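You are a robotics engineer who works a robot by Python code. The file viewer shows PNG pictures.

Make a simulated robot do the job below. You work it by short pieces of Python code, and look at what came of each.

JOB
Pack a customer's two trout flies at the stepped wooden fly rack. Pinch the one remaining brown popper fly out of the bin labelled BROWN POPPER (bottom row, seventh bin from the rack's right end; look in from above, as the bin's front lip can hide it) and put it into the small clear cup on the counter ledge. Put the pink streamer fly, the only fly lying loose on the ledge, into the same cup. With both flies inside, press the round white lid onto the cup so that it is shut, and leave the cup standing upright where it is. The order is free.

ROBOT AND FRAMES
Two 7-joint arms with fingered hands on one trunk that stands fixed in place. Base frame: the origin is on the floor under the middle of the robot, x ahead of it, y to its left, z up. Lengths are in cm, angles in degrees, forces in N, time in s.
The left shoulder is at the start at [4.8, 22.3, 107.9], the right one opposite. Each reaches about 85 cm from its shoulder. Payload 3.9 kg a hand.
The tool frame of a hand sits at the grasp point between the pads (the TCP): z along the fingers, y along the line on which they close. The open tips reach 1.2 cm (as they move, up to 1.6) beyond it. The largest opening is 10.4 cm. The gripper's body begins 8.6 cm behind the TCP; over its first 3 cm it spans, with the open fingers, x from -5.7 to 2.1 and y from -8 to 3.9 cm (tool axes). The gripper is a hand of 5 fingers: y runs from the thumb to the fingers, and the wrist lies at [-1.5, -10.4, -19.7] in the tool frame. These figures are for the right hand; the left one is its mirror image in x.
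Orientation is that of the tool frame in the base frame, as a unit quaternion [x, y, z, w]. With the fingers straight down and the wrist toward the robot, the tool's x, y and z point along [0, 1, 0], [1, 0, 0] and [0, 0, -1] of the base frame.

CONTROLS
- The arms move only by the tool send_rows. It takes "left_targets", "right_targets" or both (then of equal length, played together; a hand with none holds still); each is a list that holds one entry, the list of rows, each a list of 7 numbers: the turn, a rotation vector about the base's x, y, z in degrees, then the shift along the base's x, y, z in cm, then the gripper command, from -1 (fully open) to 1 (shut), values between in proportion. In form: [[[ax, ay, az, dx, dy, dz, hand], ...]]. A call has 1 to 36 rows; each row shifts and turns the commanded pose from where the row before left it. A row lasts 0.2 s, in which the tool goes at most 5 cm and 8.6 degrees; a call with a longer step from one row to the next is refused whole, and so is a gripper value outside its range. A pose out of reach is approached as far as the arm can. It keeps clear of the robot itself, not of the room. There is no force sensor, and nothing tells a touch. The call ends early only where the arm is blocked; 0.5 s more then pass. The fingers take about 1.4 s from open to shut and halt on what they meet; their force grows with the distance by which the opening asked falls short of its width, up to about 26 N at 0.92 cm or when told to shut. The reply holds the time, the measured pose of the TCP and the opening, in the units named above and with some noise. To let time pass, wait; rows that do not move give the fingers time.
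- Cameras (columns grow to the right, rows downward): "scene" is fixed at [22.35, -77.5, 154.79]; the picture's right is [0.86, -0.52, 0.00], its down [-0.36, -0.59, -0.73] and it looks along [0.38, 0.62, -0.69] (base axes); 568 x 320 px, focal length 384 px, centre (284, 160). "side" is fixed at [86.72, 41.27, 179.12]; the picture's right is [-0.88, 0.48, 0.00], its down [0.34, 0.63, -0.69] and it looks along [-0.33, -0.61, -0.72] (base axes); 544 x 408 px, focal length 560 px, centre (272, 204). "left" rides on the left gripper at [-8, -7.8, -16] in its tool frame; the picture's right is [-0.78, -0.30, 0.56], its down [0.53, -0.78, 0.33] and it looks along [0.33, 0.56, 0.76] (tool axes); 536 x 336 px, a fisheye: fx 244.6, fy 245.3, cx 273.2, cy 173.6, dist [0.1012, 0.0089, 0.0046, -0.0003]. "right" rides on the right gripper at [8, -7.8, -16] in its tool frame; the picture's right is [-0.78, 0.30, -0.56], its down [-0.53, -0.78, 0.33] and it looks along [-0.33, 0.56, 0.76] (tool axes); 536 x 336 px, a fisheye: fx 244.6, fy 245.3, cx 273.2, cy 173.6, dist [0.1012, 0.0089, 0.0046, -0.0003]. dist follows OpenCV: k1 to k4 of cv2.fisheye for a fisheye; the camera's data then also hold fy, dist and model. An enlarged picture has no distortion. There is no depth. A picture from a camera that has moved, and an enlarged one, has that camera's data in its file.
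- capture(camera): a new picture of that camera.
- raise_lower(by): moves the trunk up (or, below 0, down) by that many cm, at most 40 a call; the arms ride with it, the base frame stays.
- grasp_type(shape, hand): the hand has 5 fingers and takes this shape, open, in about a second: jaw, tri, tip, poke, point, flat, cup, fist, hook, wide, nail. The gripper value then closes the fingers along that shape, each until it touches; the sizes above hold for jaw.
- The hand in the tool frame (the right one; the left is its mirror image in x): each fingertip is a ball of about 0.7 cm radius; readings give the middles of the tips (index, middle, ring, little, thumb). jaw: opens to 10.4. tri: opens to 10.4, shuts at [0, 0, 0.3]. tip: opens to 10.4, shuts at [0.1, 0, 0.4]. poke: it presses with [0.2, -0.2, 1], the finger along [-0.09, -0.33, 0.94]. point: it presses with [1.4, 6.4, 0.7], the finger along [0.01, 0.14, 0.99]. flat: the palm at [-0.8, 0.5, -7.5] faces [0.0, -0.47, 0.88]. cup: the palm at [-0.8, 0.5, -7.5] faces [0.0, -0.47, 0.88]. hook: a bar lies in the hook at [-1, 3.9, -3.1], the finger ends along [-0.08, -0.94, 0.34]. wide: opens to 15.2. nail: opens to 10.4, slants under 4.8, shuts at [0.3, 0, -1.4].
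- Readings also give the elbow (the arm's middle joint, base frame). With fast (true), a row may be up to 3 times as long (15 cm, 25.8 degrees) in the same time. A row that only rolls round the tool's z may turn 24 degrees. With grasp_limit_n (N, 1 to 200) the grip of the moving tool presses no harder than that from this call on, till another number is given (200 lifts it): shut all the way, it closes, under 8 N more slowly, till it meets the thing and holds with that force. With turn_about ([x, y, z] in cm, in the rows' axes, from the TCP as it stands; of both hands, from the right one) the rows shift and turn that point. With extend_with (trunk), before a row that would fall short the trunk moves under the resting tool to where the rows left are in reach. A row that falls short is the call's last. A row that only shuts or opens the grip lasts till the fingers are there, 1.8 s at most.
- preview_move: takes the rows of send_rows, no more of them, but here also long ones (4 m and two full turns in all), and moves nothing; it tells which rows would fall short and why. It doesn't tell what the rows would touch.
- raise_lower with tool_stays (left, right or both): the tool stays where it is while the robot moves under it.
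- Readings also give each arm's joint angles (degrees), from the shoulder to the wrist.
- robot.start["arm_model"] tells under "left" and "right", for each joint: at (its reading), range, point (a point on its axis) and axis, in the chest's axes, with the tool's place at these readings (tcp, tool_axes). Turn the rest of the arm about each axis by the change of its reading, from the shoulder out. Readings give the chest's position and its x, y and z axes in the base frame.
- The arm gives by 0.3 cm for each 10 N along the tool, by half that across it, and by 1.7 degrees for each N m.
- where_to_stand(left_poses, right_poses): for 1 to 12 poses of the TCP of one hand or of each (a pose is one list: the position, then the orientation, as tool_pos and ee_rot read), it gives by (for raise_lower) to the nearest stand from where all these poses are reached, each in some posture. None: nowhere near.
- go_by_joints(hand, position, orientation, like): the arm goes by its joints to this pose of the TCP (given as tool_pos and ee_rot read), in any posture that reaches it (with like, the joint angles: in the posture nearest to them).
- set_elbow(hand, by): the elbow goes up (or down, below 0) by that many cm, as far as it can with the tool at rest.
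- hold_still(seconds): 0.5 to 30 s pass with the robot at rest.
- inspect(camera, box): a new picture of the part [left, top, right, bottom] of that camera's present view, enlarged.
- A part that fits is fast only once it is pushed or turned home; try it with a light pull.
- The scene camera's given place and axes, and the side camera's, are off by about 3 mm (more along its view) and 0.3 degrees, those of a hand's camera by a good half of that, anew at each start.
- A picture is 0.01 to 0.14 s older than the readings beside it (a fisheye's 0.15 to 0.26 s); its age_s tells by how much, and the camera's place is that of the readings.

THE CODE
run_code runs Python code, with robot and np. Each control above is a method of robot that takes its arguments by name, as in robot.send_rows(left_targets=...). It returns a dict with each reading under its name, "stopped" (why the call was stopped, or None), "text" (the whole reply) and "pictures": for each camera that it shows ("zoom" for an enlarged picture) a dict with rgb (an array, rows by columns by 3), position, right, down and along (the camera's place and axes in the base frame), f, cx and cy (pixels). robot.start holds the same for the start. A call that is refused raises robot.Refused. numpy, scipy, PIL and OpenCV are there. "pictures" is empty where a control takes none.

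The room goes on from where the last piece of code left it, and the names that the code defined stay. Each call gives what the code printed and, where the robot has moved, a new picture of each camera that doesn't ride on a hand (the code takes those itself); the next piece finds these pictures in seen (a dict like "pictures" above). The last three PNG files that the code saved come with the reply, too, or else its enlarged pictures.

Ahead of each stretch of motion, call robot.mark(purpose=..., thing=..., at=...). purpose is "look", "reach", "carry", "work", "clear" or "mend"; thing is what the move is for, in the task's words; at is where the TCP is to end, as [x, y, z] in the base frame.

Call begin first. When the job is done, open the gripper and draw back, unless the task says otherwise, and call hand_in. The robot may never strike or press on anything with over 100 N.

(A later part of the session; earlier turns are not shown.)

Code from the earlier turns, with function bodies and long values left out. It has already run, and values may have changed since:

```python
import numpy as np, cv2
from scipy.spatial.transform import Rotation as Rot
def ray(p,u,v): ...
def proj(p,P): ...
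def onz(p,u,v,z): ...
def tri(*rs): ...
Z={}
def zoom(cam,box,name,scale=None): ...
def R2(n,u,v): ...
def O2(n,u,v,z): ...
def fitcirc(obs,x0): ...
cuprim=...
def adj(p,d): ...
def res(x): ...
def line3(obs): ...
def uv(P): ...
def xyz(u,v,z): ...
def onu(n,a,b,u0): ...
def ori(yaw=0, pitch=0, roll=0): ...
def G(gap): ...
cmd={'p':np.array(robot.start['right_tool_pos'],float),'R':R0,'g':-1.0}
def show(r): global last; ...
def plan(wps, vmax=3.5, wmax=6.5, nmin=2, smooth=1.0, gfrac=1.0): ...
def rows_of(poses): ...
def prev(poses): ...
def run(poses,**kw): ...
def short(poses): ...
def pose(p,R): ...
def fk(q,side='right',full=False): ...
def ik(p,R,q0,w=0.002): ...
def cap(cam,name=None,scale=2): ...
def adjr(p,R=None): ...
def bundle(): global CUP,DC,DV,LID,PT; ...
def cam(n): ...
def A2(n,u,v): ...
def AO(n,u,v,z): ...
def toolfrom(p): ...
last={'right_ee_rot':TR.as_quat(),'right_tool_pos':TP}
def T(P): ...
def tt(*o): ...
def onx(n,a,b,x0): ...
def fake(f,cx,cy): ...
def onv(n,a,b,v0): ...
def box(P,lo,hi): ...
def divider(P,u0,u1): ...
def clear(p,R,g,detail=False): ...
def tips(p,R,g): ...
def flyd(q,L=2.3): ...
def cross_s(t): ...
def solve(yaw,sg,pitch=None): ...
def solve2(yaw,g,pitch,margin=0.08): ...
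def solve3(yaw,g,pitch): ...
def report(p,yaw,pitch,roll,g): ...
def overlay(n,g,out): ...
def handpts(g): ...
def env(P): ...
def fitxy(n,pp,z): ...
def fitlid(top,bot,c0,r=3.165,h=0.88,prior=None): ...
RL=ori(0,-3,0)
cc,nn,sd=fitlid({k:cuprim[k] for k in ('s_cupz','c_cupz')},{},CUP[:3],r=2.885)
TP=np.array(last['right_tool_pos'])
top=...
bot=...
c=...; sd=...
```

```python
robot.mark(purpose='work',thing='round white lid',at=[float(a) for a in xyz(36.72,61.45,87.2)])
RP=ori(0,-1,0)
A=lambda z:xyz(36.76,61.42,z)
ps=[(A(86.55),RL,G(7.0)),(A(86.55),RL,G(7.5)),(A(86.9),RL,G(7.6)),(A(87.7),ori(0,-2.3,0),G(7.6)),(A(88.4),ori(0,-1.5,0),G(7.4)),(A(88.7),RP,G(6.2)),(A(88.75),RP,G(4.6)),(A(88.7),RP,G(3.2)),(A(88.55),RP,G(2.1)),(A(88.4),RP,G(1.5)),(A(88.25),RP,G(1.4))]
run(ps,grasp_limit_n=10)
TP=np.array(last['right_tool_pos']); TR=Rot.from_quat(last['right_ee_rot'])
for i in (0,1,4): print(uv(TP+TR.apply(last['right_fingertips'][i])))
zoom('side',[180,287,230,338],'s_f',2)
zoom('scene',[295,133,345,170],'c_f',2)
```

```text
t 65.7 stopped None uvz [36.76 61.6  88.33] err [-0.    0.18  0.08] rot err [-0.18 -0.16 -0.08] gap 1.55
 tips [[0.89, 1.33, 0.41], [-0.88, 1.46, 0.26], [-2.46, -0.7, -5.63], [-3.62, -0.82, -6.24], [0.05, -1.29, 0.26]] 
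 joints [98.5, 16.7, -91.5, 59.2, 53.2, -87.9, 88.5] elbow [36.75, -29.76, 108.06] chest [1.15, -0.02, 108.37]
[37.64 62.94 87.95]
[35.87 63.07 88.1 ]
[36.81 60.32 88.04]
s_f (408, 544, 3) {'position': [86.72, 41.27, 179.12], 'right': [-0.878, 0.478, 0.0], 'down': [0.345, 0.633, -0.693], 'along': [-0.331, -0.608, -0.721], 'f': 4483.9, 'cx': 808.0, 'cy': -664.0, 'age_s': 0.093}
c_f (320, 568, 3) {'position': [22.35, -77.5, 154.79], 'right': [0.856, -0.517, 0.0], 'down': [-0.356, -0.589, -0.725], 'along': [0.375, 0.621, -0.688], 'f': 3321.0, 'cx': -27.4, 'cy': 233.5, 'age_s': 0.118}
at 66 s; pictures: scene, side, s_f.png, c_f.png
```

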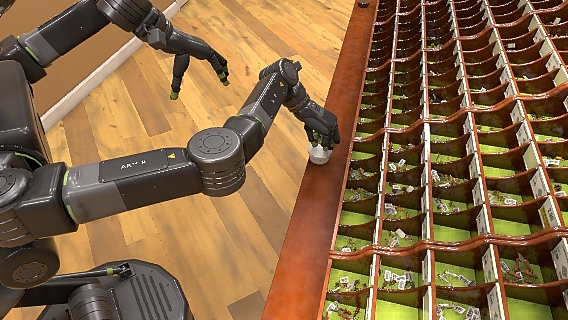

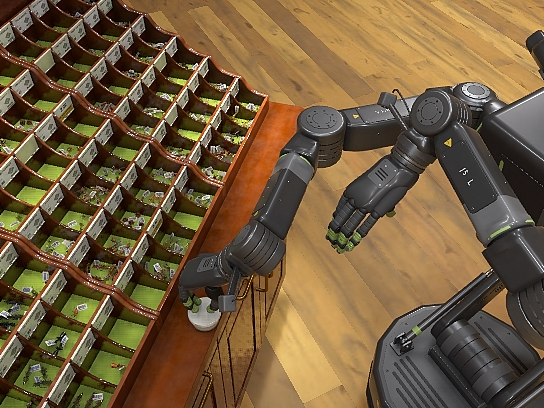

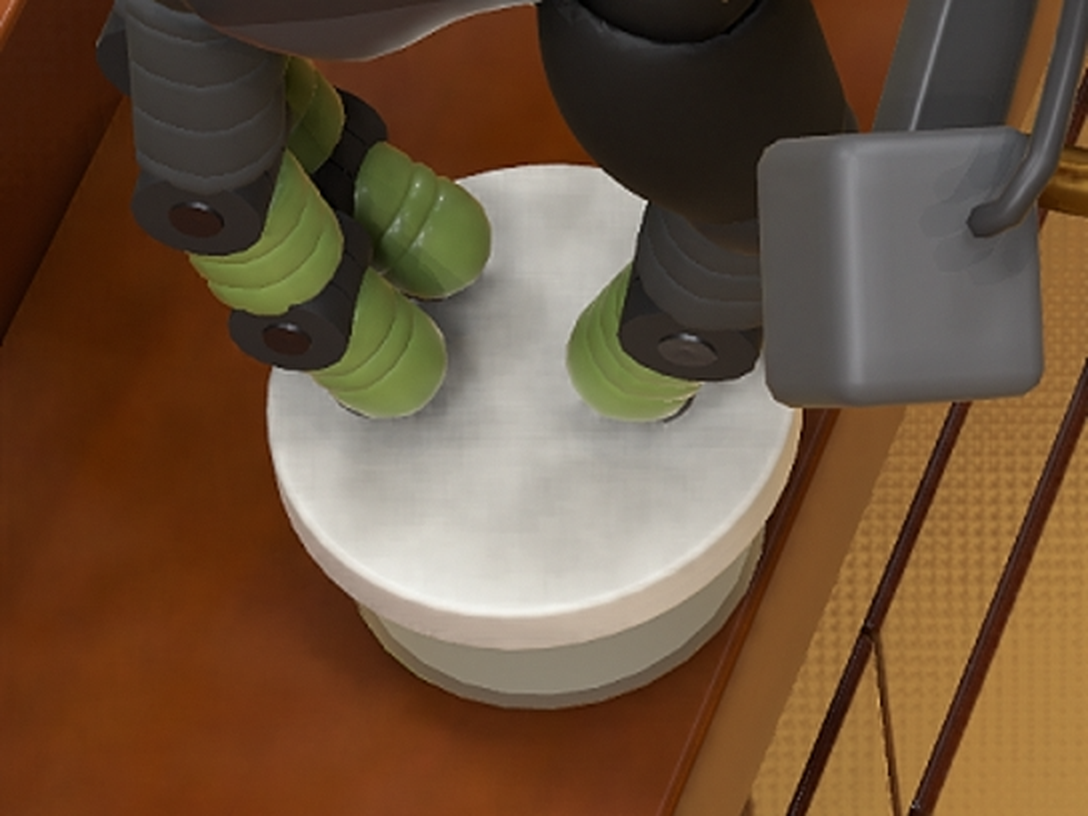

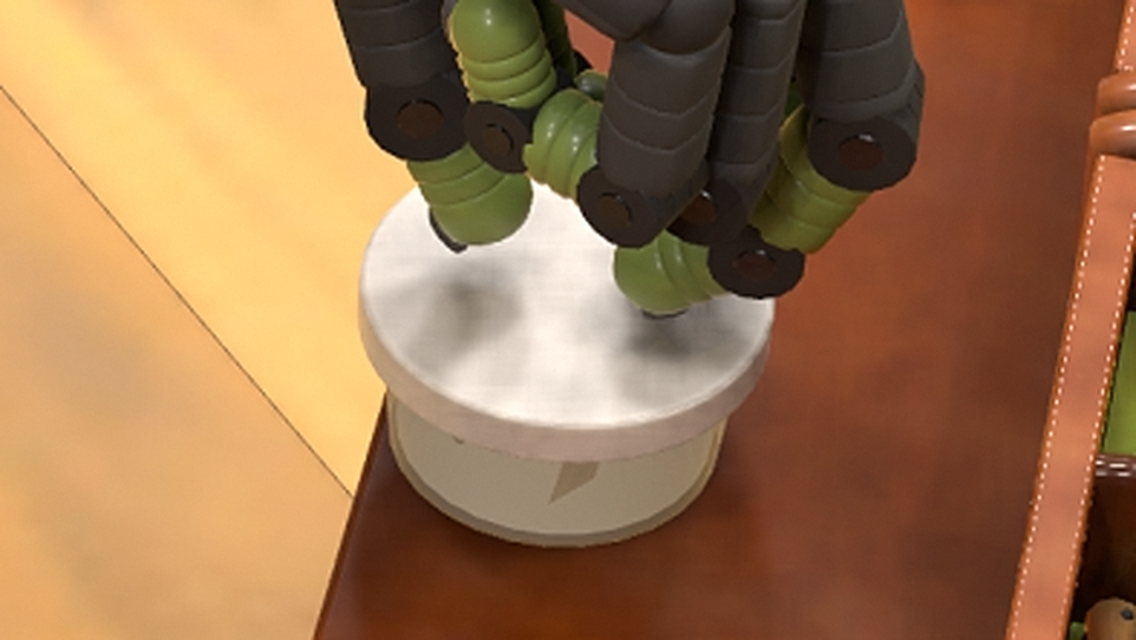

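```python
B=lambda z:xyz(36.72,61.15,z)
run([(B(z),RP,G(1.4)) for z in (88.05,87.8,87.55,87.3,87.1,87.1)])
TP=np.array(last['right_tool_pos']); TR=Rot.from_quat(last['right_ee_rot'])
for i in (0,1,4): print(uv(TP+TR.apply(last['right_fingertips'][i])))
zoom('side',[180,287,230,338],'s_g',2)
zoom('scene',[295,133,345,170],'c_g',2)
```

```text
t 67.4 stopped None uvz [36.8  61.09 87.73] err [ 0.08 -0.06  0.63] rot err [ 0.08 -0.17 -0.08] gap 1.5
 tips [[0.9, 1.45, 0.42], [-0.78, 1.36, 0.36], [-2.45, -0.7, -5.46], [-3.62, -0.82, -6.24], [0.02, -1.42, 0.2]] 
 joints [97.8, 16.6, -91.3, 59.3, 52.7, -87.5, 88.9] elbow [36.71, -29.52, 107.99] chest [0.97, 0.01, 108.28]
[37.7  62.55 87.34]
[36.02 62.46 87.39]
[36.82 59.68 87.5 ]
s_g (408, 544, 3) {'position': [86.72, 41.27, 179.12], 'right': [-0.878, 0.478, 0.0], 'down': [0.345, 0.633, -0.693], 'along': [-0.331, -0.608, -0.721], 'f': 4483.9, 'cx': 808.0, 'cy': -664.0, 'age_s': 0.117}
c_g (320, 568, 3) {'position': [22.35, -77.5, 154.79], 'right': [0.856, -0.517, 0.0], 'down': [-0.356, -0.589, -0.725], 'along': [0.375, 0.621, -0.688], 'f': 3321.0, 'cx': -27.4, 'cy': 233.5, 'age_s': 0.076}
at 67 s; pictures: scene, side, s_g.png, c_g.png
```

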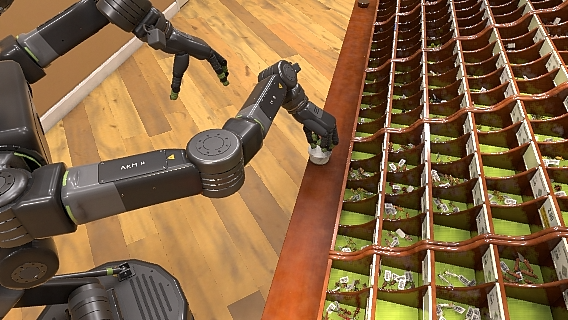

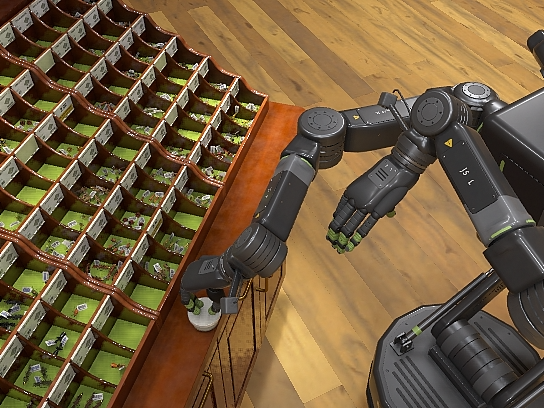

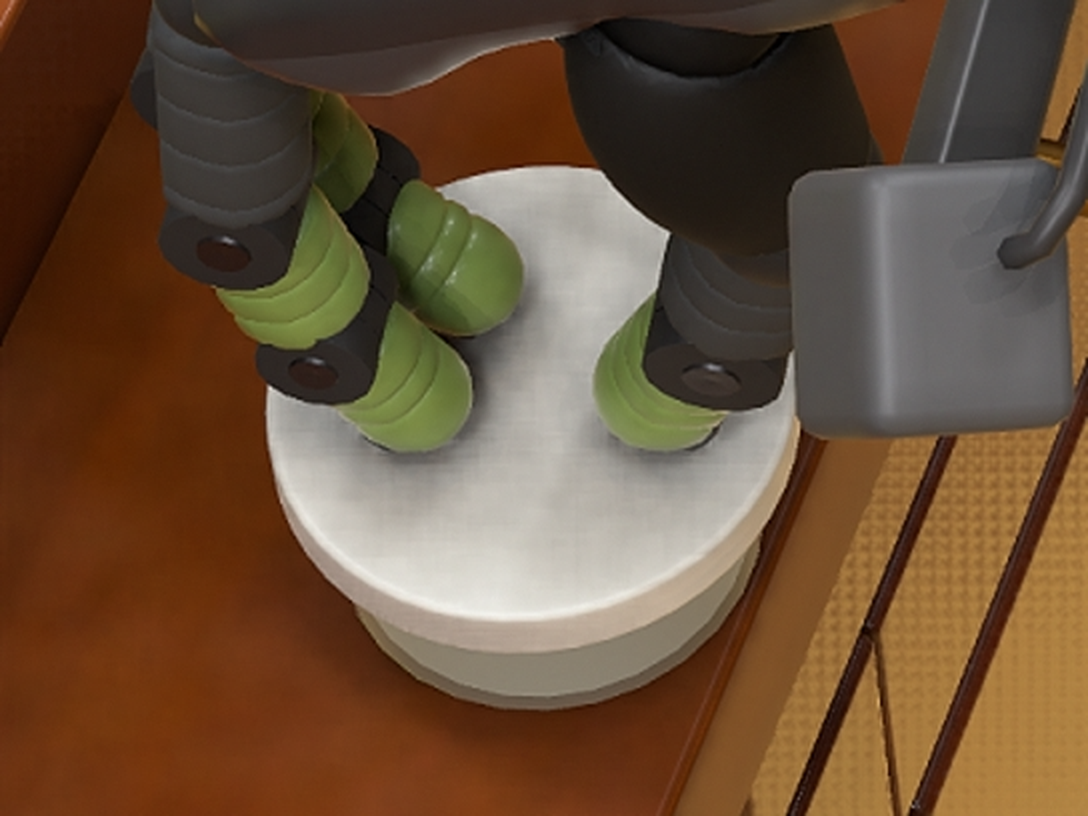

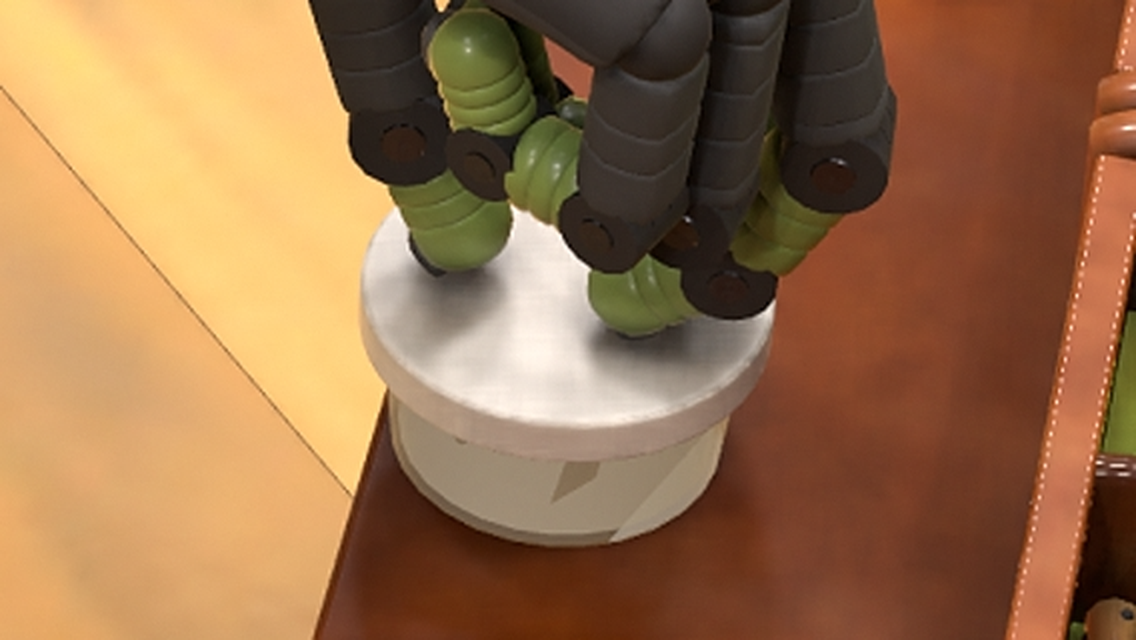

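```python
def shift(a,b,box):
    x0,y0,x1,y1=[v//2 for v in box]
    f=lambda n:cv2.GaussianBlur(cv2.cvtColor(Z[n]['rgb'],cv2.COLOR_RGB2GRAY).astype(np.float32),(0,0),0.8)
    A_,B_=f(a),f(b); W=np.array([[1,0,x0],[0,1,y0]],np.float32)
    cc,W=cv2.findTransformECC(A_[y0:y1,x0:x1],B_,W,cv2.MOTION_TRANSLATION,(3,200,1e-6),None,1)
    return np.round((W[:,2]-[x0,y0])*2,1),round(cc,3)
print('side lid',shift('s_f','s_g',(262,470,740,640)),'side base',shift('s_f','s_g',(380,660,700,720)))
print('scene lid',shift('c_f','c_g',(390,385,740,470)),'scene base',shift('c_f','c_g',(400,490,600,556)))
run([(B(z),RP,G(1.4)) for z in (86.9,86.7,86.6,86.6)])
zoom('side',[180,287,230,338],'s_h',2)
zoom('scene',[295,133,345,170],'c_h',2)
print('side lid',shift('s_f','s_h',(262,470,740,640)),'side base',shift('s_f','s_h',(380,660,700,720)))
print('scene lid',shift('c_f','c_h',(390,385,740,470)),'scene base',shift('c_f','c_h',(400,490,600,556)))
```

```text
side lid (array([-0.4,  4.3]), 0.991) side base (array([-2.5,  1.3]), 0.998)
scene lid (array([ 1.5, -0.7]), 0.982) scene base (array([ 2. , -0.2]), 0.999)
t 68.5 stopped None uvz [36.79 61.09 87.74] err [ 0.07 -0.06  1.14] rot err [ 0.47 -0.51  0.03] gap 1.54
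 tips [[0.9, 1.45, 0.42], [-0.78, 1.36, 0.36], [-2.45, -0.7, -5.46], [-3.62, -0.82, -6.24], [0.02, -1.42, 0.2]] 
 joints [97.6, 16.7, -91.1, 59.2, 52.5, -87.3, 88.9] elbow [36.76, -29.9, 107.7] chest [0.8, 0.02, 108.12]
s_h (408, 544, 3) {'position': [86.72, 41.27, 179.12], 'right': [-0.878, 0.478, 0.0], 'down': [0.345, 0.633, -0.693], 'along': [-0.331, -0.608, -0.721], 'f': 4483.9, 'cx': 808.0, 'cy': -664.0, 'age_s': 0.088}
c_h (320, 568, 3) {'position': [22.35, -77.5, 154.79], 'right': [0.856, -0.517, 0.0], 'down': [-0.356, -0.589, -0.725], 'along': [0.375, 0.621, -0.688], 'f': 3321.0, 'cx': -27.4, 'cy': 233.5, 'age_s': 0.113}
side lid (array([-4. ,  2.5]), 0.993) side base (array([-4.9,  1.1]), 0.999)
scene lid (array([ 3.3, -0.7]), 0.985) scene base (array([ 3.2, -0.7]), 0.999)
at 69 s; pictures: scene, side, s_h.png, c_h.png
```

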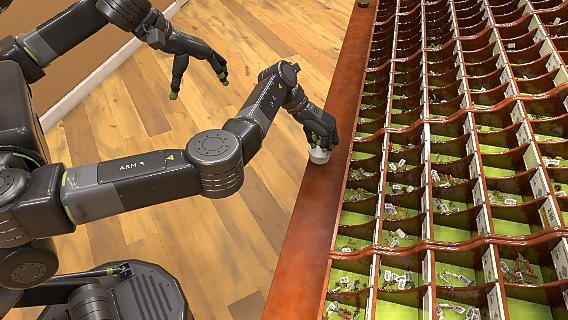

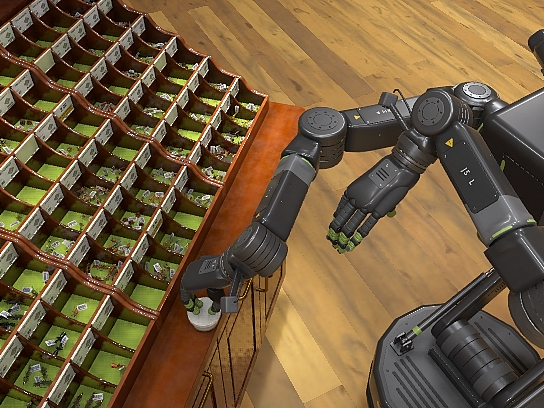

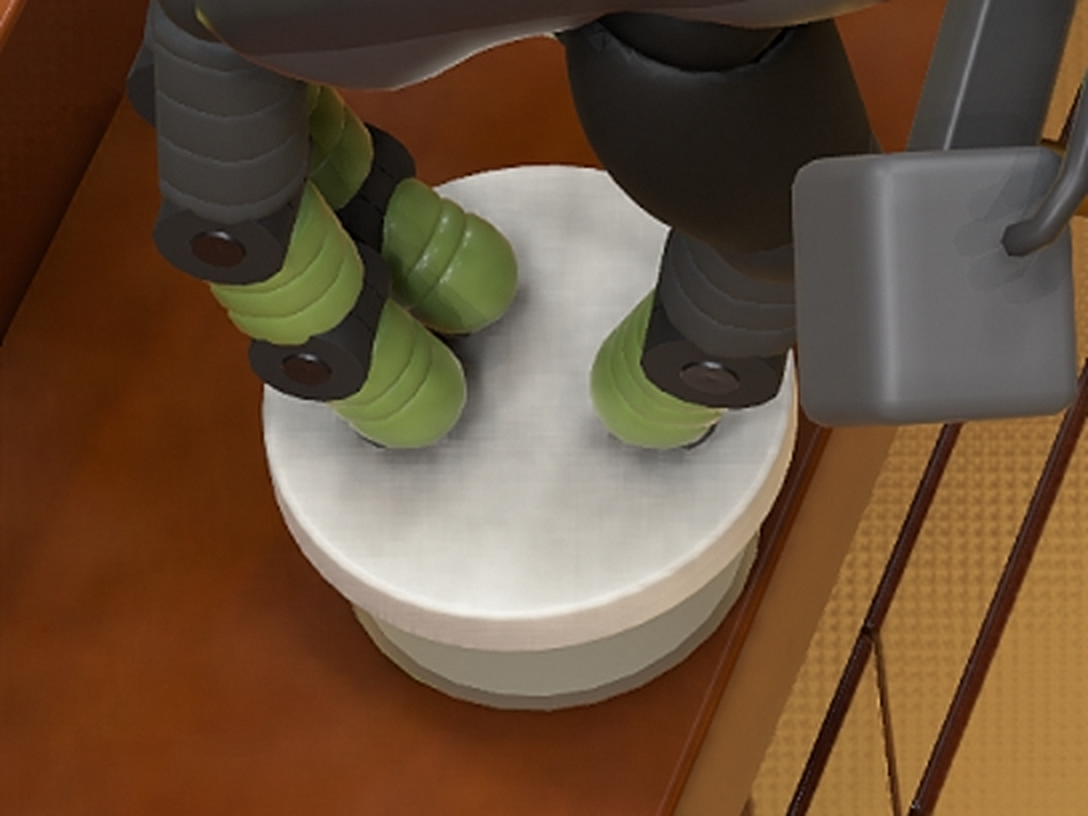

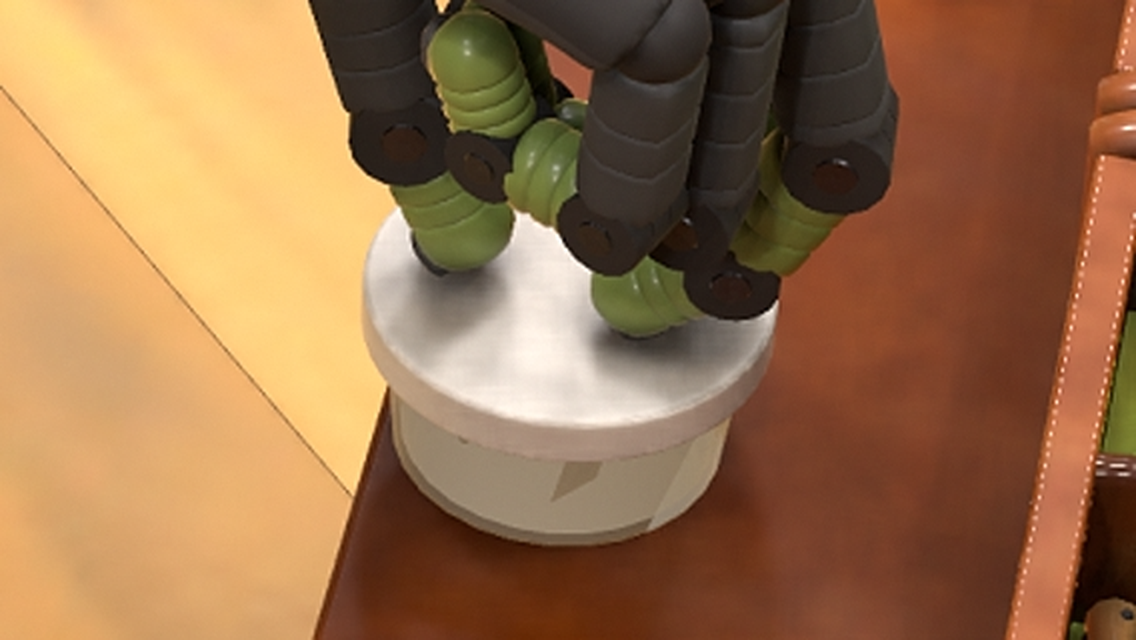

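```python
robot.mark(purpose='work',thing='round white lid (light pull to try it)',at=[float(a) for a in xyz(36.78,61.5,86.9)])
C=lambda z:xyz(36.78,61.5,z)
ps=[(B(87.2),RP,G(1.4)),(B(87.9),RP,G(1.4)),(xyz(36.75,61.3,88.5),RP,G(1.4)),(C(88.7),ori(0,-1.5,0),G(3.2)),(C(88.7),ori(0,-2,0),G(5.0)),(C(88.6),ori(0,-2.5,0),G(6.6)),(C(88.3),RL,G(7.6)),(C(87.7),RL,G(7.7)),(C(87.0),RL,G(7.7)),(C(86.55),RL,G(7.5)),(C(86.5),RL,G(7.0))]
run(ps)
zoom('side',[180,287,230,338],'s_i',2)
zoom('scene',[295,133,345,170],'c_i',2)
print('side lid',shift('s_f','s_i',(300,520,700,640)),'side base',shift('s_f','s_i',(380,660,700,720)))
print('scene lid',shift('c_f','c_i',(420,400,720,470)),'scene base',shift('c_f','c_i',(400,490,600,556)))
```

```text
t 71.5 stopped None uvz [36.56 61.59 86.61] err [-0.22  0.09  0.11] rot err [ 0.13  0.05 -0.08] gap 7.01
 tips [[0.94, 4.24, 0.4], [-0.83, 4.23, 0.36], [-2.45, -0.7, -5.46], [-3.58, -0.87, -6.12], [0.11, -4.18, 0.34]] 
 joints [96.4, 16.8, -91.6, 60.3, 50.0, -87.3, 90.4] elbow [36.78, -29.89, 106.99] chest [1.02, -0.05, 108.3]
s_i (408, 544, 3) {'position': [86.72, 41.27, 179.12], 'right': [-0.878, 0.478, 0.0], 'down': [0.345, 0.633, -0.693], 'along': [-0.331, -0.608, -0.721], 'f': 4483.9, 'cx': 808.0, 'cy': -664.0, 'age_s': 0.1}
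c_i (320, 568, 3) {'position': [22.35, -77.5, 154.79], 'right': [0.856, -0.517, 0.0], 'down': [-0.356, -0.589, -0.725], 'along': [0.375, 0.621, -0.688], 'f': 3321.0, 'cx': -27.4, 'cy': 233.5, 'age_s': 0.059}
side lid (array([-22.8,  -7.5]), 0.991) side base (array([-21.9,  -6.3]), 0.998)
scene lid (array([17.3,  2.6]), 0.95) scene base (array([18. ,  3.8]), 0.997)
at 72 s; pictures: scene, side, s_i.png, c_i.png
```

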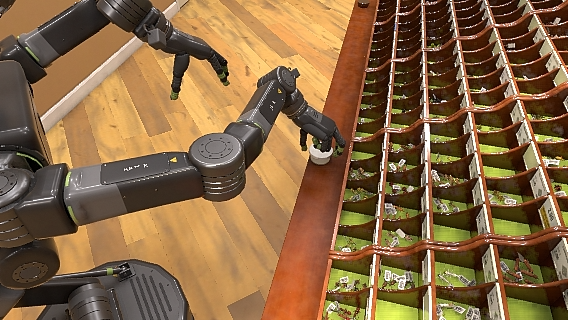

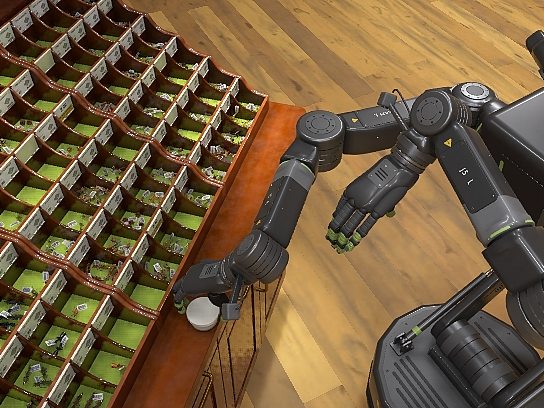

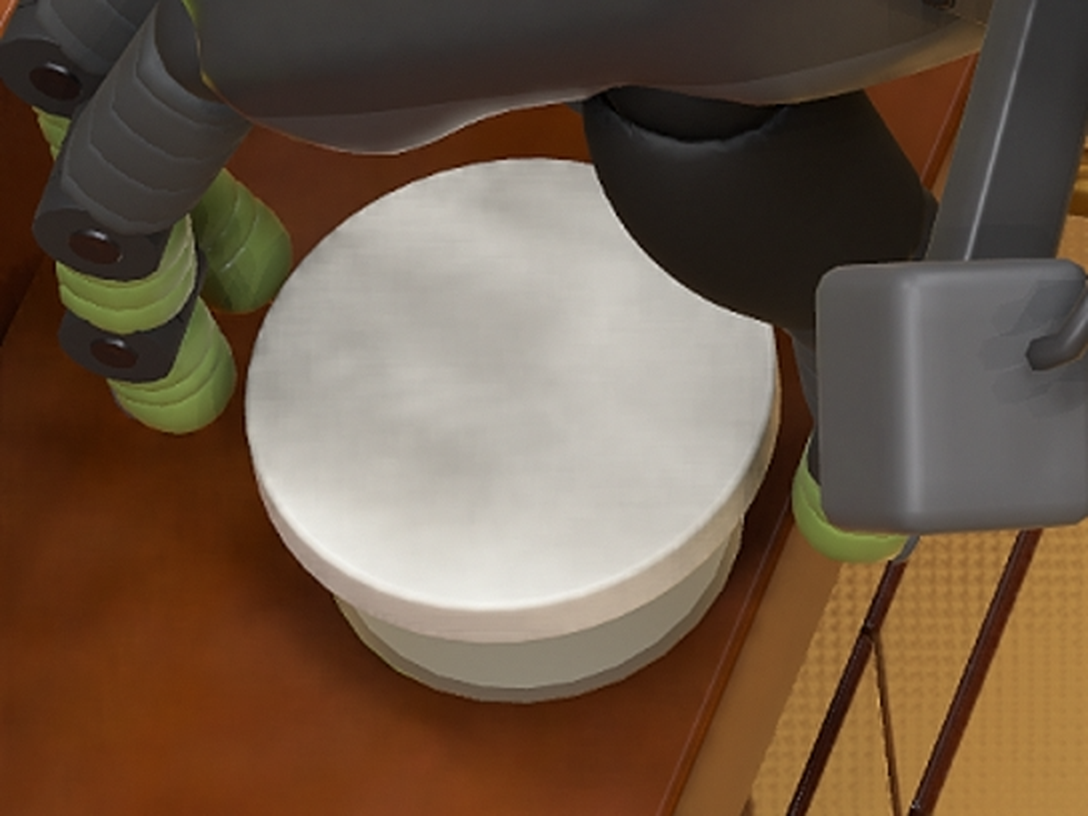

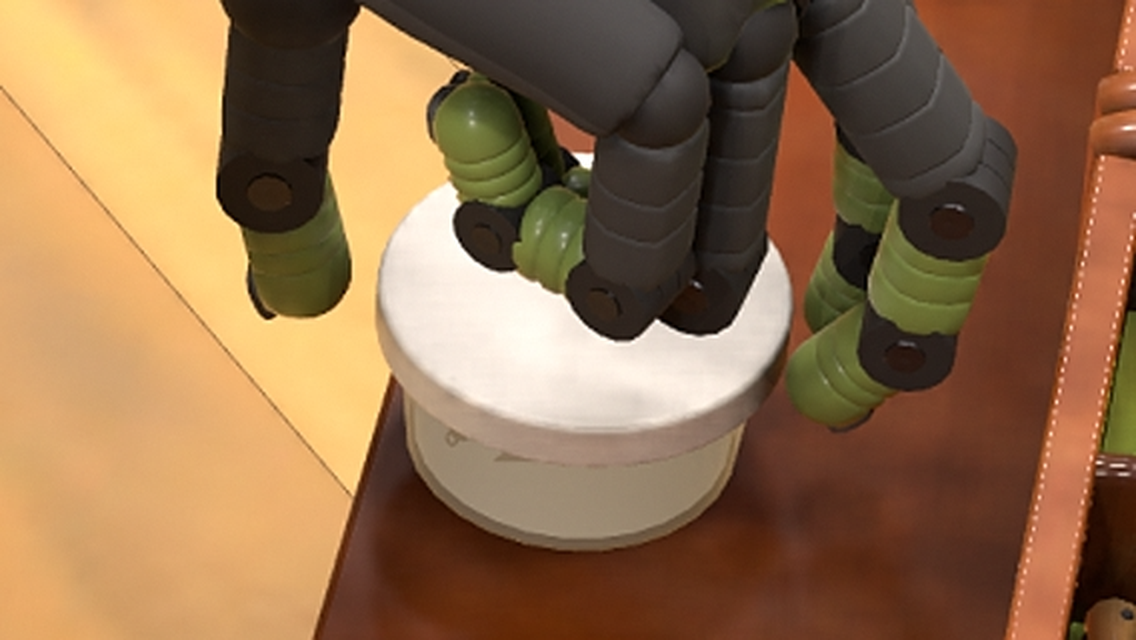

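```python
D=lambda z:xyz(36.82,61.6,z)
run([(D(86.5),RL,G(6.8)),(D(86.5),RL,1.0),(D(86.75),RL,1.0),(D(87.0),RL,1.0)],grasp_limit_n=3)
zoom('side',[180,287,230,338],'s_j',2)
zoom('scene',[295,133,345,170],'c_j',2)
print('side lid',shift('s_i','s_j',(300,520,700,630)),'side base',shift('s_i','s_j',(380,660,660,712)))
print('scene lid',shift('c_i','c_j',(440,400,720,470)),'scene base',shift('c_i','c_j',(420,500,720,560)))
```

```text
t 73.0 stopped None uvz [36.73 61.5  86.86] err [-0.09 -0.1  -0.14] rot err [ 0.08  0.16 -0.08] gap 6.08
 tips [[0.85, 3.67, 0.33], [-0.94, 3.66, 0.46], [-2.47, -0.63, -6.09], [-3.61, -0.67, -6.64], [-0.04, -3.83, 0.41]] 
 joints [96.7, 16.7, -91.4, 60.0, 50.1, -87.5, 89.9] elbow [36.72, -29.7, 107.23] chest [1.03, -0.05, 108.3]
s_j (408, 544, 3) {'position': [86.72, 41.27, 179.12], 'right': [-0.878, 0.478, 0.0], 'down': [0.345, 0.633, -0.693], 'along': [-0.331, -0.608, -0.721], 'f': 4483.9, 'cx': 808.0, 'cy': -664.0, 'age_s': 0.073}
c_j (320, 568, 3) {'position': [22.35, -77.5, 154.79], 'right': [0.856, -0.517, 0.0], 'down': [-0.356, -0.589, -0.725], 'along': [0.375, 0.621, -0.688], 'f': 3321.0, 'cx': -27.4, 'cy': 233.5, 'age_s': 0.098}
side lid (array([  2.9, -13.2]), 0.991) side base (array([  3.2, -10.3]), 0.948)
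scene lid (array([ -5.9, -26.5]), 0.991) scene base (array([ -4.5, -24.2]), 0.958)
at 73 s; pictures: scene, side, s_j.png, c_j.png
```

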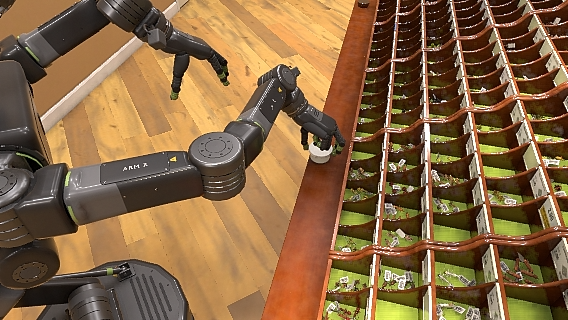

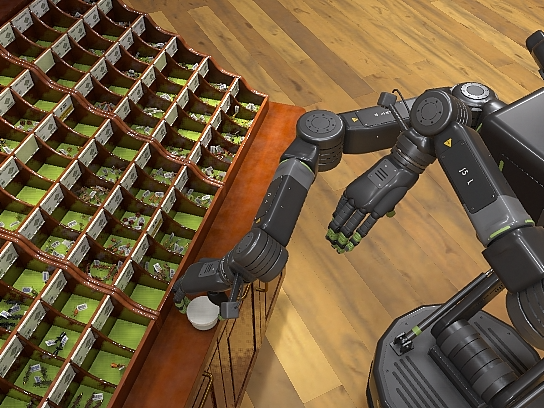

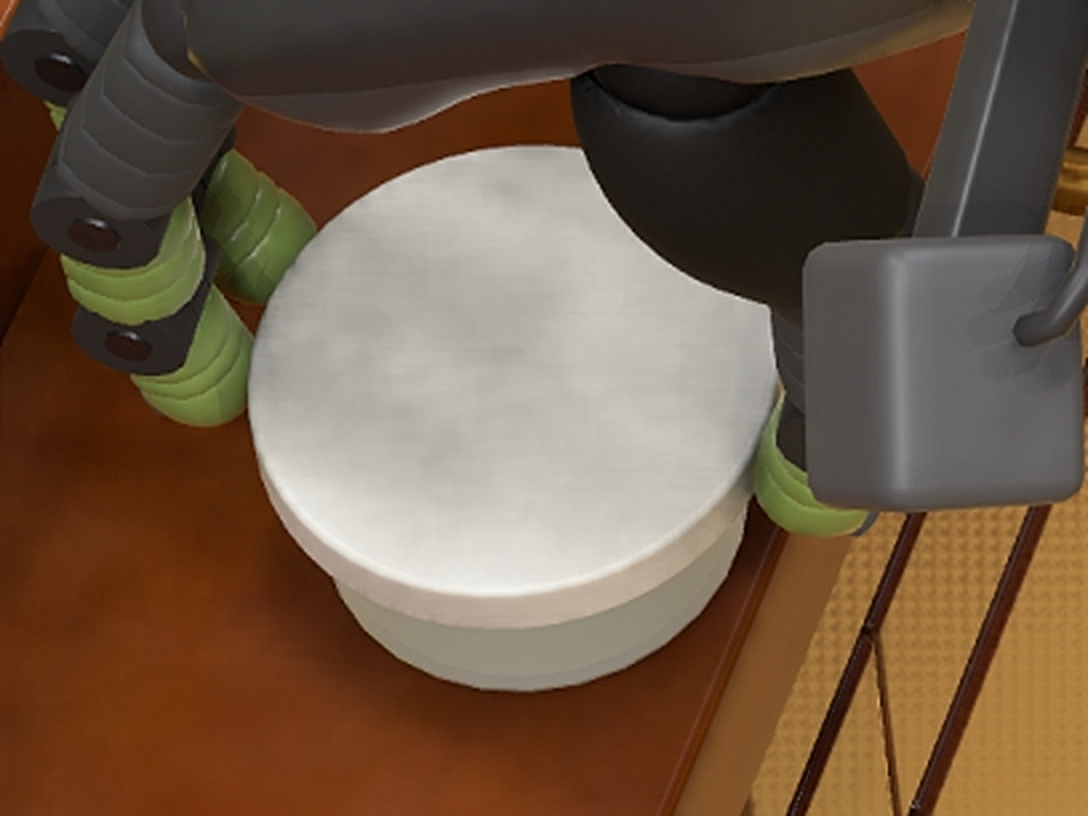

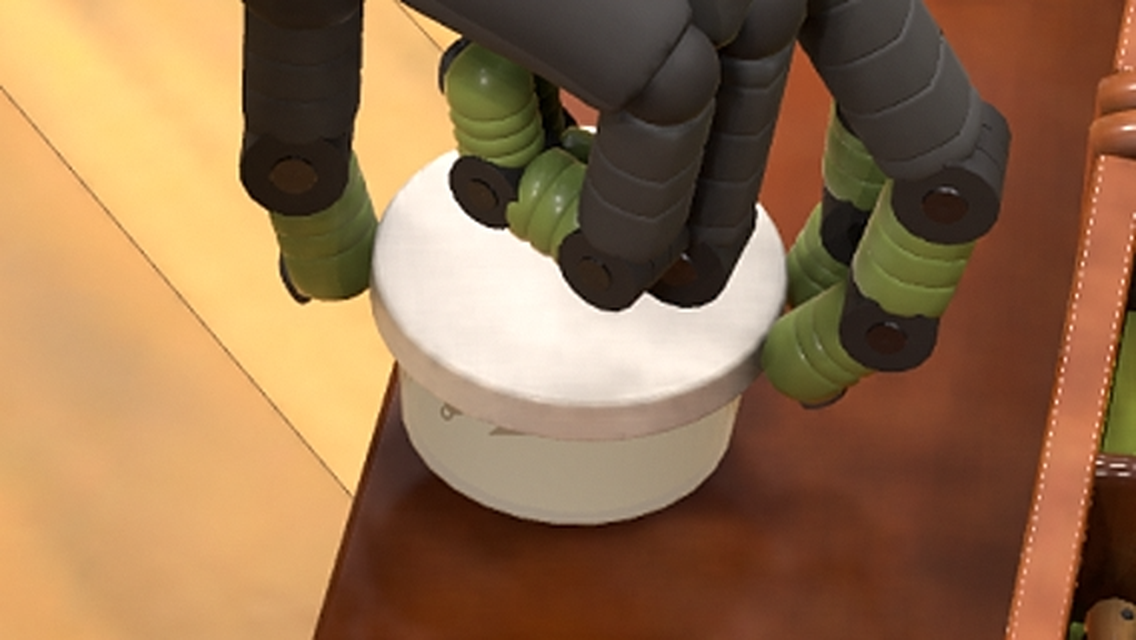

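```python
run([(D(86.75),RL,1.0),(D(86.5),RL,1.0),(D(86.45),RL,1.0)])
END=xyz(26,54,99)
robot.mark(purpose='clear',thing='cup with lid',at=[float(a) for a in END])
ps=[(D(86.45),RL,G(7.0)),(D(86.45),RL,G(7.6)),(D(87.0),RL,G(7.8)),(D(88.2),RL,G(8.0)),(D(89.8),RL,G(8.4))]
p0,g0=cmd['p'],cmd['g']; cmd['p'],cmd['g']=ps[-1][0],ps[-1][2]
END=xyz(22,57,99)
robot.mark(purpose='clear',thing='cup with lid',at=[float(a) for a in END])
ps+=plan([(xyz(34,61,93.5),ori(2,-2,0),G(9.4)),(END,ori(15),-1)],vmax=3.4,smooth=0.7)
cmd['p'],cmd['g']=p0,g0
s=short(ps); print(len(ps),s)
if s.startswith('every'):
    run(ps,grasp_limit_n=200)
    zoom('side',[180,287,230,338],'s_k',2)
    zoom('scene',[295,133,345,170],'c_k',2)
    zoom('scene',[320,160,400,250],'c_bins',2)
```

```text
t 73.8 stopped None uvz [36.73 61.57 86.37] err [-0.09 -0.03 -0.08] rot err [-0.13  0.07 -0.19] gap 6.08
 tips [[0.85, 3.67, 0.33], [-0.94, 3.66, 0.46], [-2.47, -0.63, -6.09], [-3.67, -0.69, -6.6], [-0.04, -3.83, 0.41]] 
 joints [96.6, 16.5, -92.8, 59.5, 50.8, -86.4, 90.5] elbow [36.68, -29.83, 107.22] chest [1.04, -0.14, 108.45]
12 every row is in reach
t 77.5 stopped None uvz [21.9  57.2  99.03] err [-0.1   0.2   0.03] rot err [-0.26 -0.02  0.16] gap 10.38
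 tips [[0.89, 5.82, 0.33], [-0.78, 5.93, 0.47], [-2.53, -0.61, -5.52], [-3.61, -0.8, -6.14], [-0.01, -5.88, 0.25]] 
 joints [108.0, 46.4, -84.6, 102.5, 62.6, -97.4, 81.1] elbow [28.32, -44.68, 112.91] chest [0.99, -0.11, 108.55]
s_k (408, 544, 3) {'position': [86.72, 41.27, 179.12], 'right': [-0.878, 0.478, 0.0], 'down': [0.345, 0.633, -0.693], 'along': [-0.331, -0.608, -0.721], 'f': 4483.9, 'cx': 808.0, 'cy': -664.0, 'age_s': 0.124}
c_k (320, 568, 3) {'position': [22.35, -77.5, 154.79], 'right': [0.856, -0.517, 0.0], 'down': [-0.356, -0.589, -0.725], 'along': [0.375, 0.621, -0.688], 'f': 3321.0, 'cx': -27.4, 'cy': 233.5, 'age_s': 0.083}
c_bins (320, 568, 3) {'position': [22.35, -77.5, 154.79], 'right': [0.856, -0.517, 0.0], 'down': [-0.356, -0.589, -0.725], 'along': [0.375, 0.621, -0.688], 'f': 1365.3, 'cx': 13.8, 'cy': 0.0, 'age_s': 0.083}
at 78 s; pictures: scene, side, s_k.png, c_k.png, c_bins.png
```

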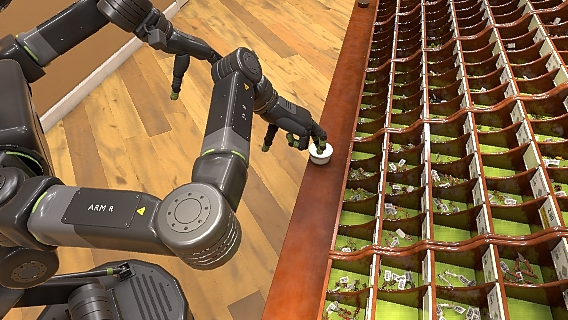

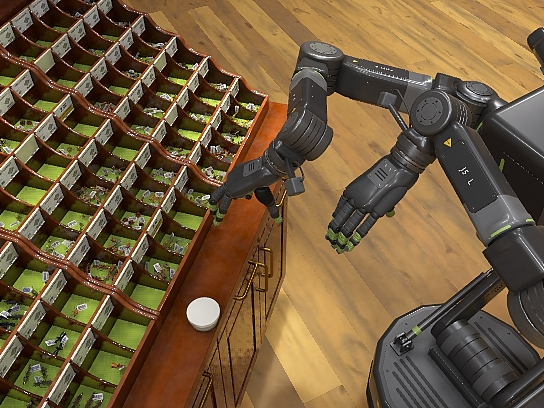

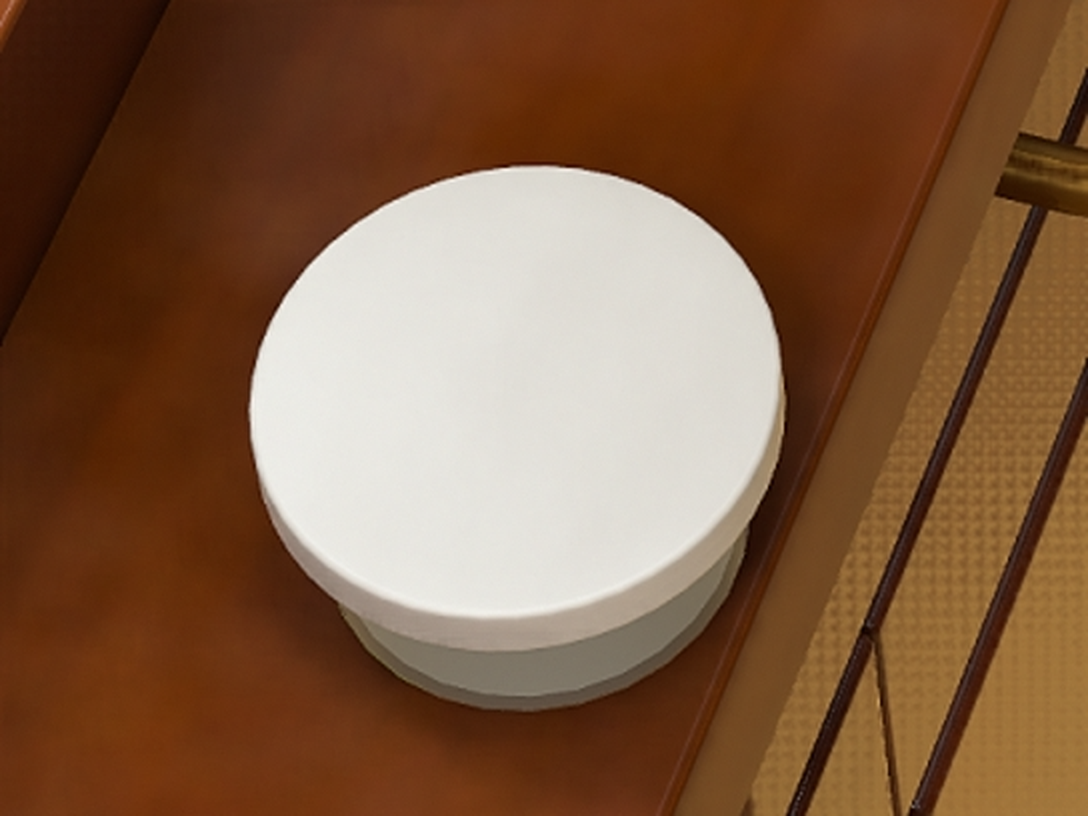

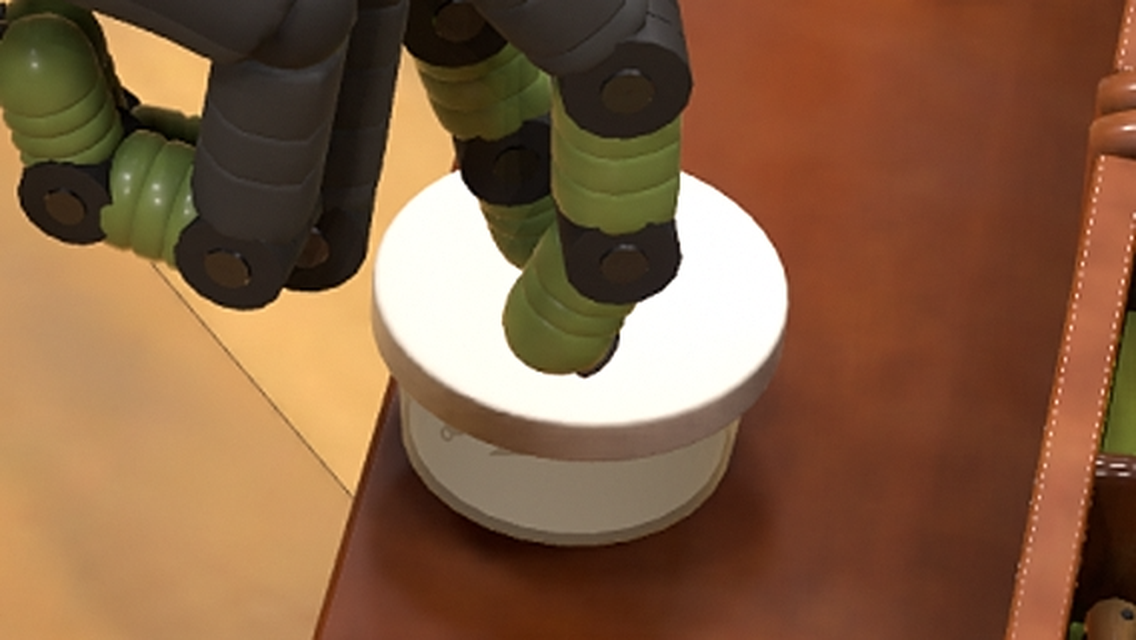

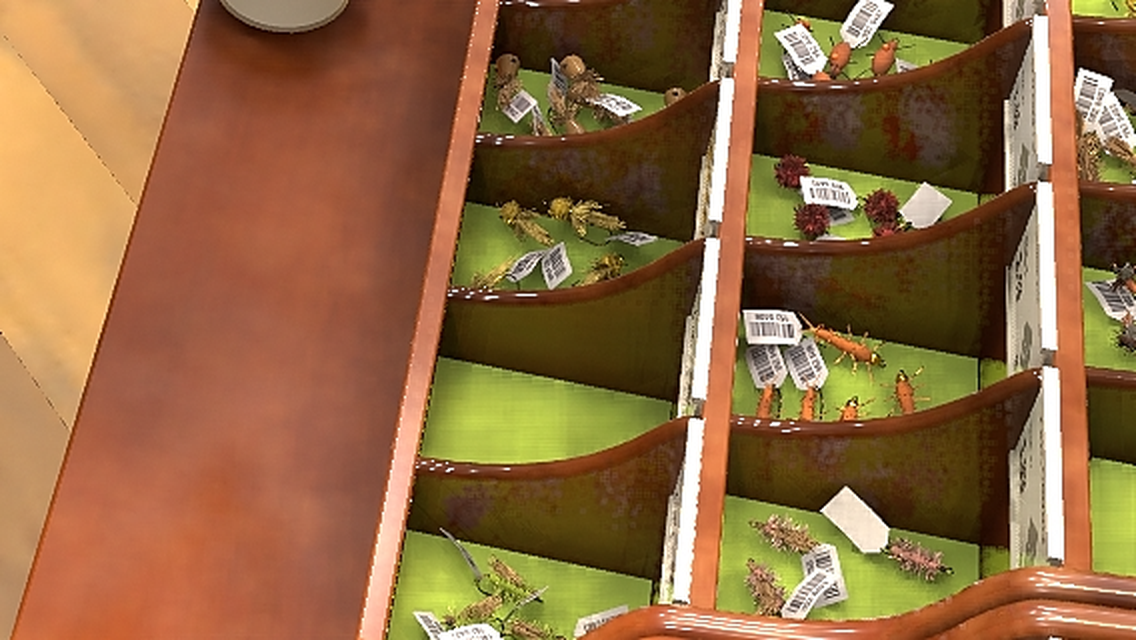

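```python
p=cap('right')
q=proj(p,xyz(36.7,61.6,85)); zoom('right',[int(max(0,q[0]-45)),int(q[1]-45),int(q[0]+45),int(q[1]+45)],'r_end',2)
print(fitxy('s_k',[(250,412),(270,322),(320,255),(420,189),(535,165),(640,182),(730,245),(779,355),(750,482),(690,547),(600,598),(495,617),(400,600),(318,551),(272,490)],86.71))
```

```text
r_end (536, 536, 3) {'position': [53.08, -14.03, 114.91], 'right': [-0.13, -0.818, 0.56], 'down': [-0.94, -0.078, -0.333], 'along': [0.316, -0.57, -0.759], 'f': 1144.9, 'cx': 905.7, 'cy': 487.6, 'age_s': 0.197}
(array([36.76, 61.58, 86.71]), np.float64(3.171), np.float64(0.015))
at 78 s; pictures: right.png, r_end.png
```

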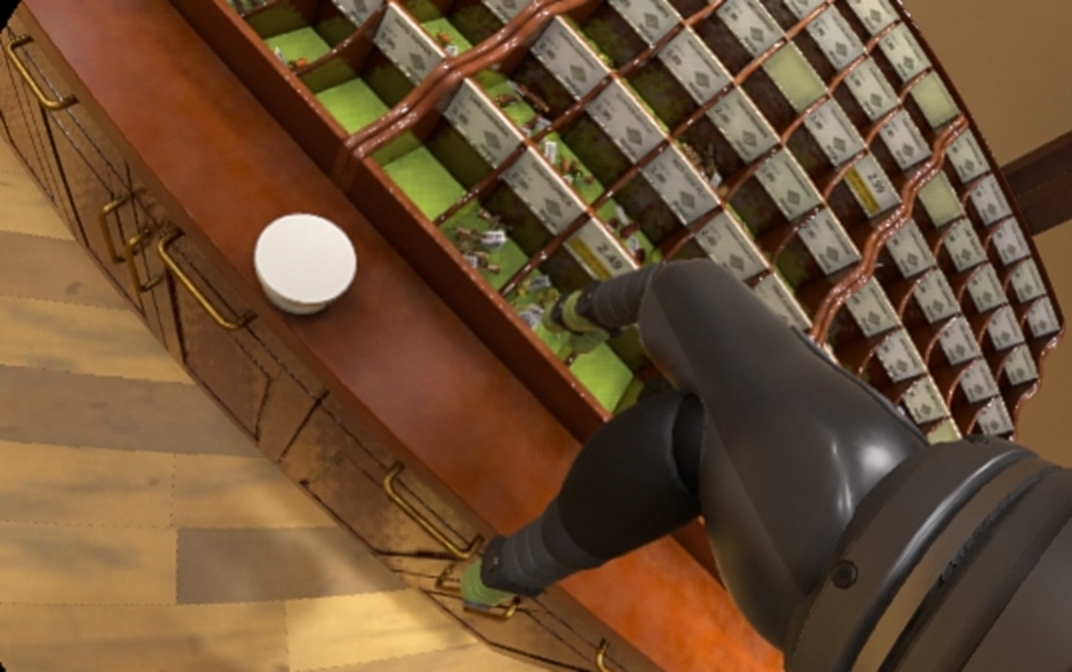

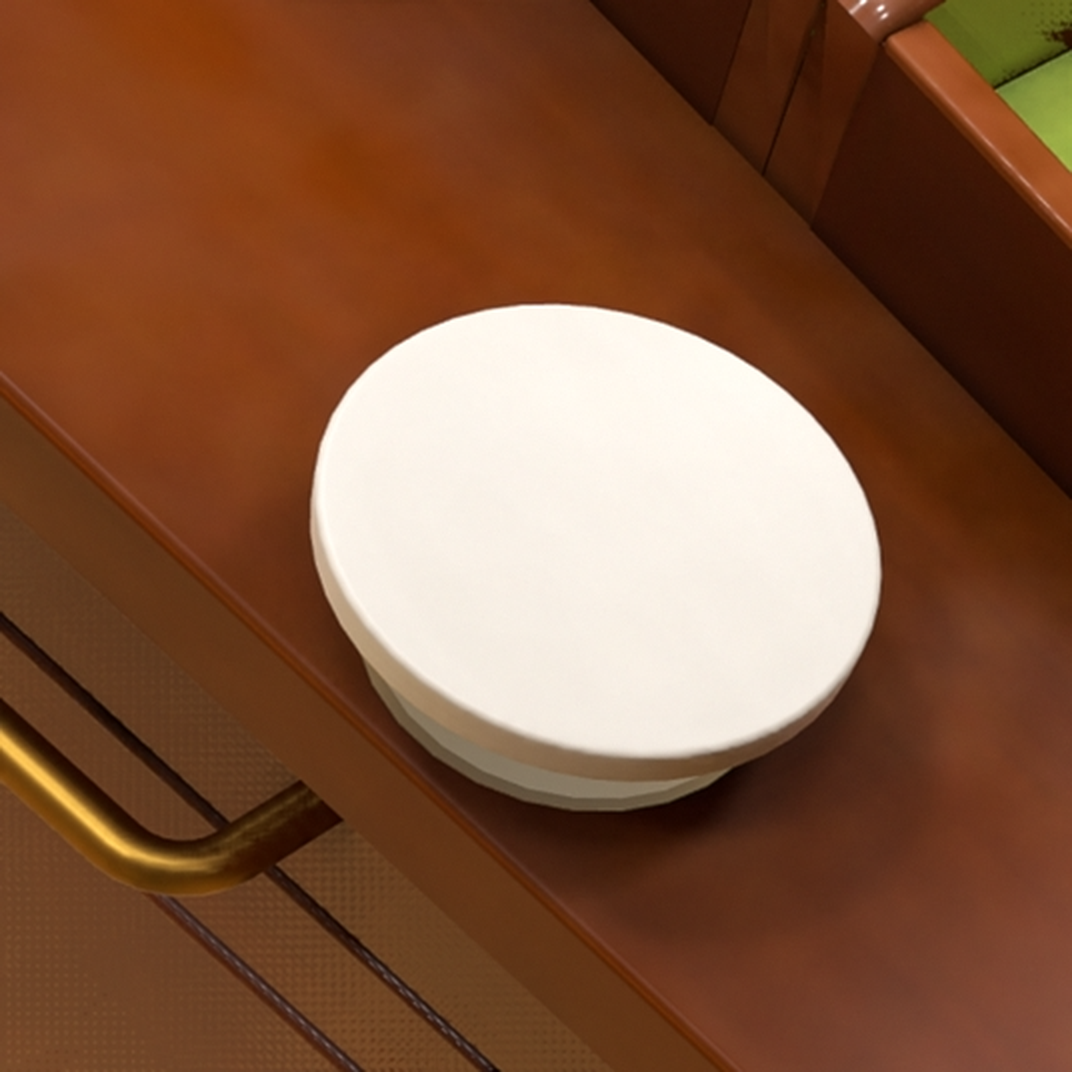

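Request:
hand_in()

```text
Handed in.
```

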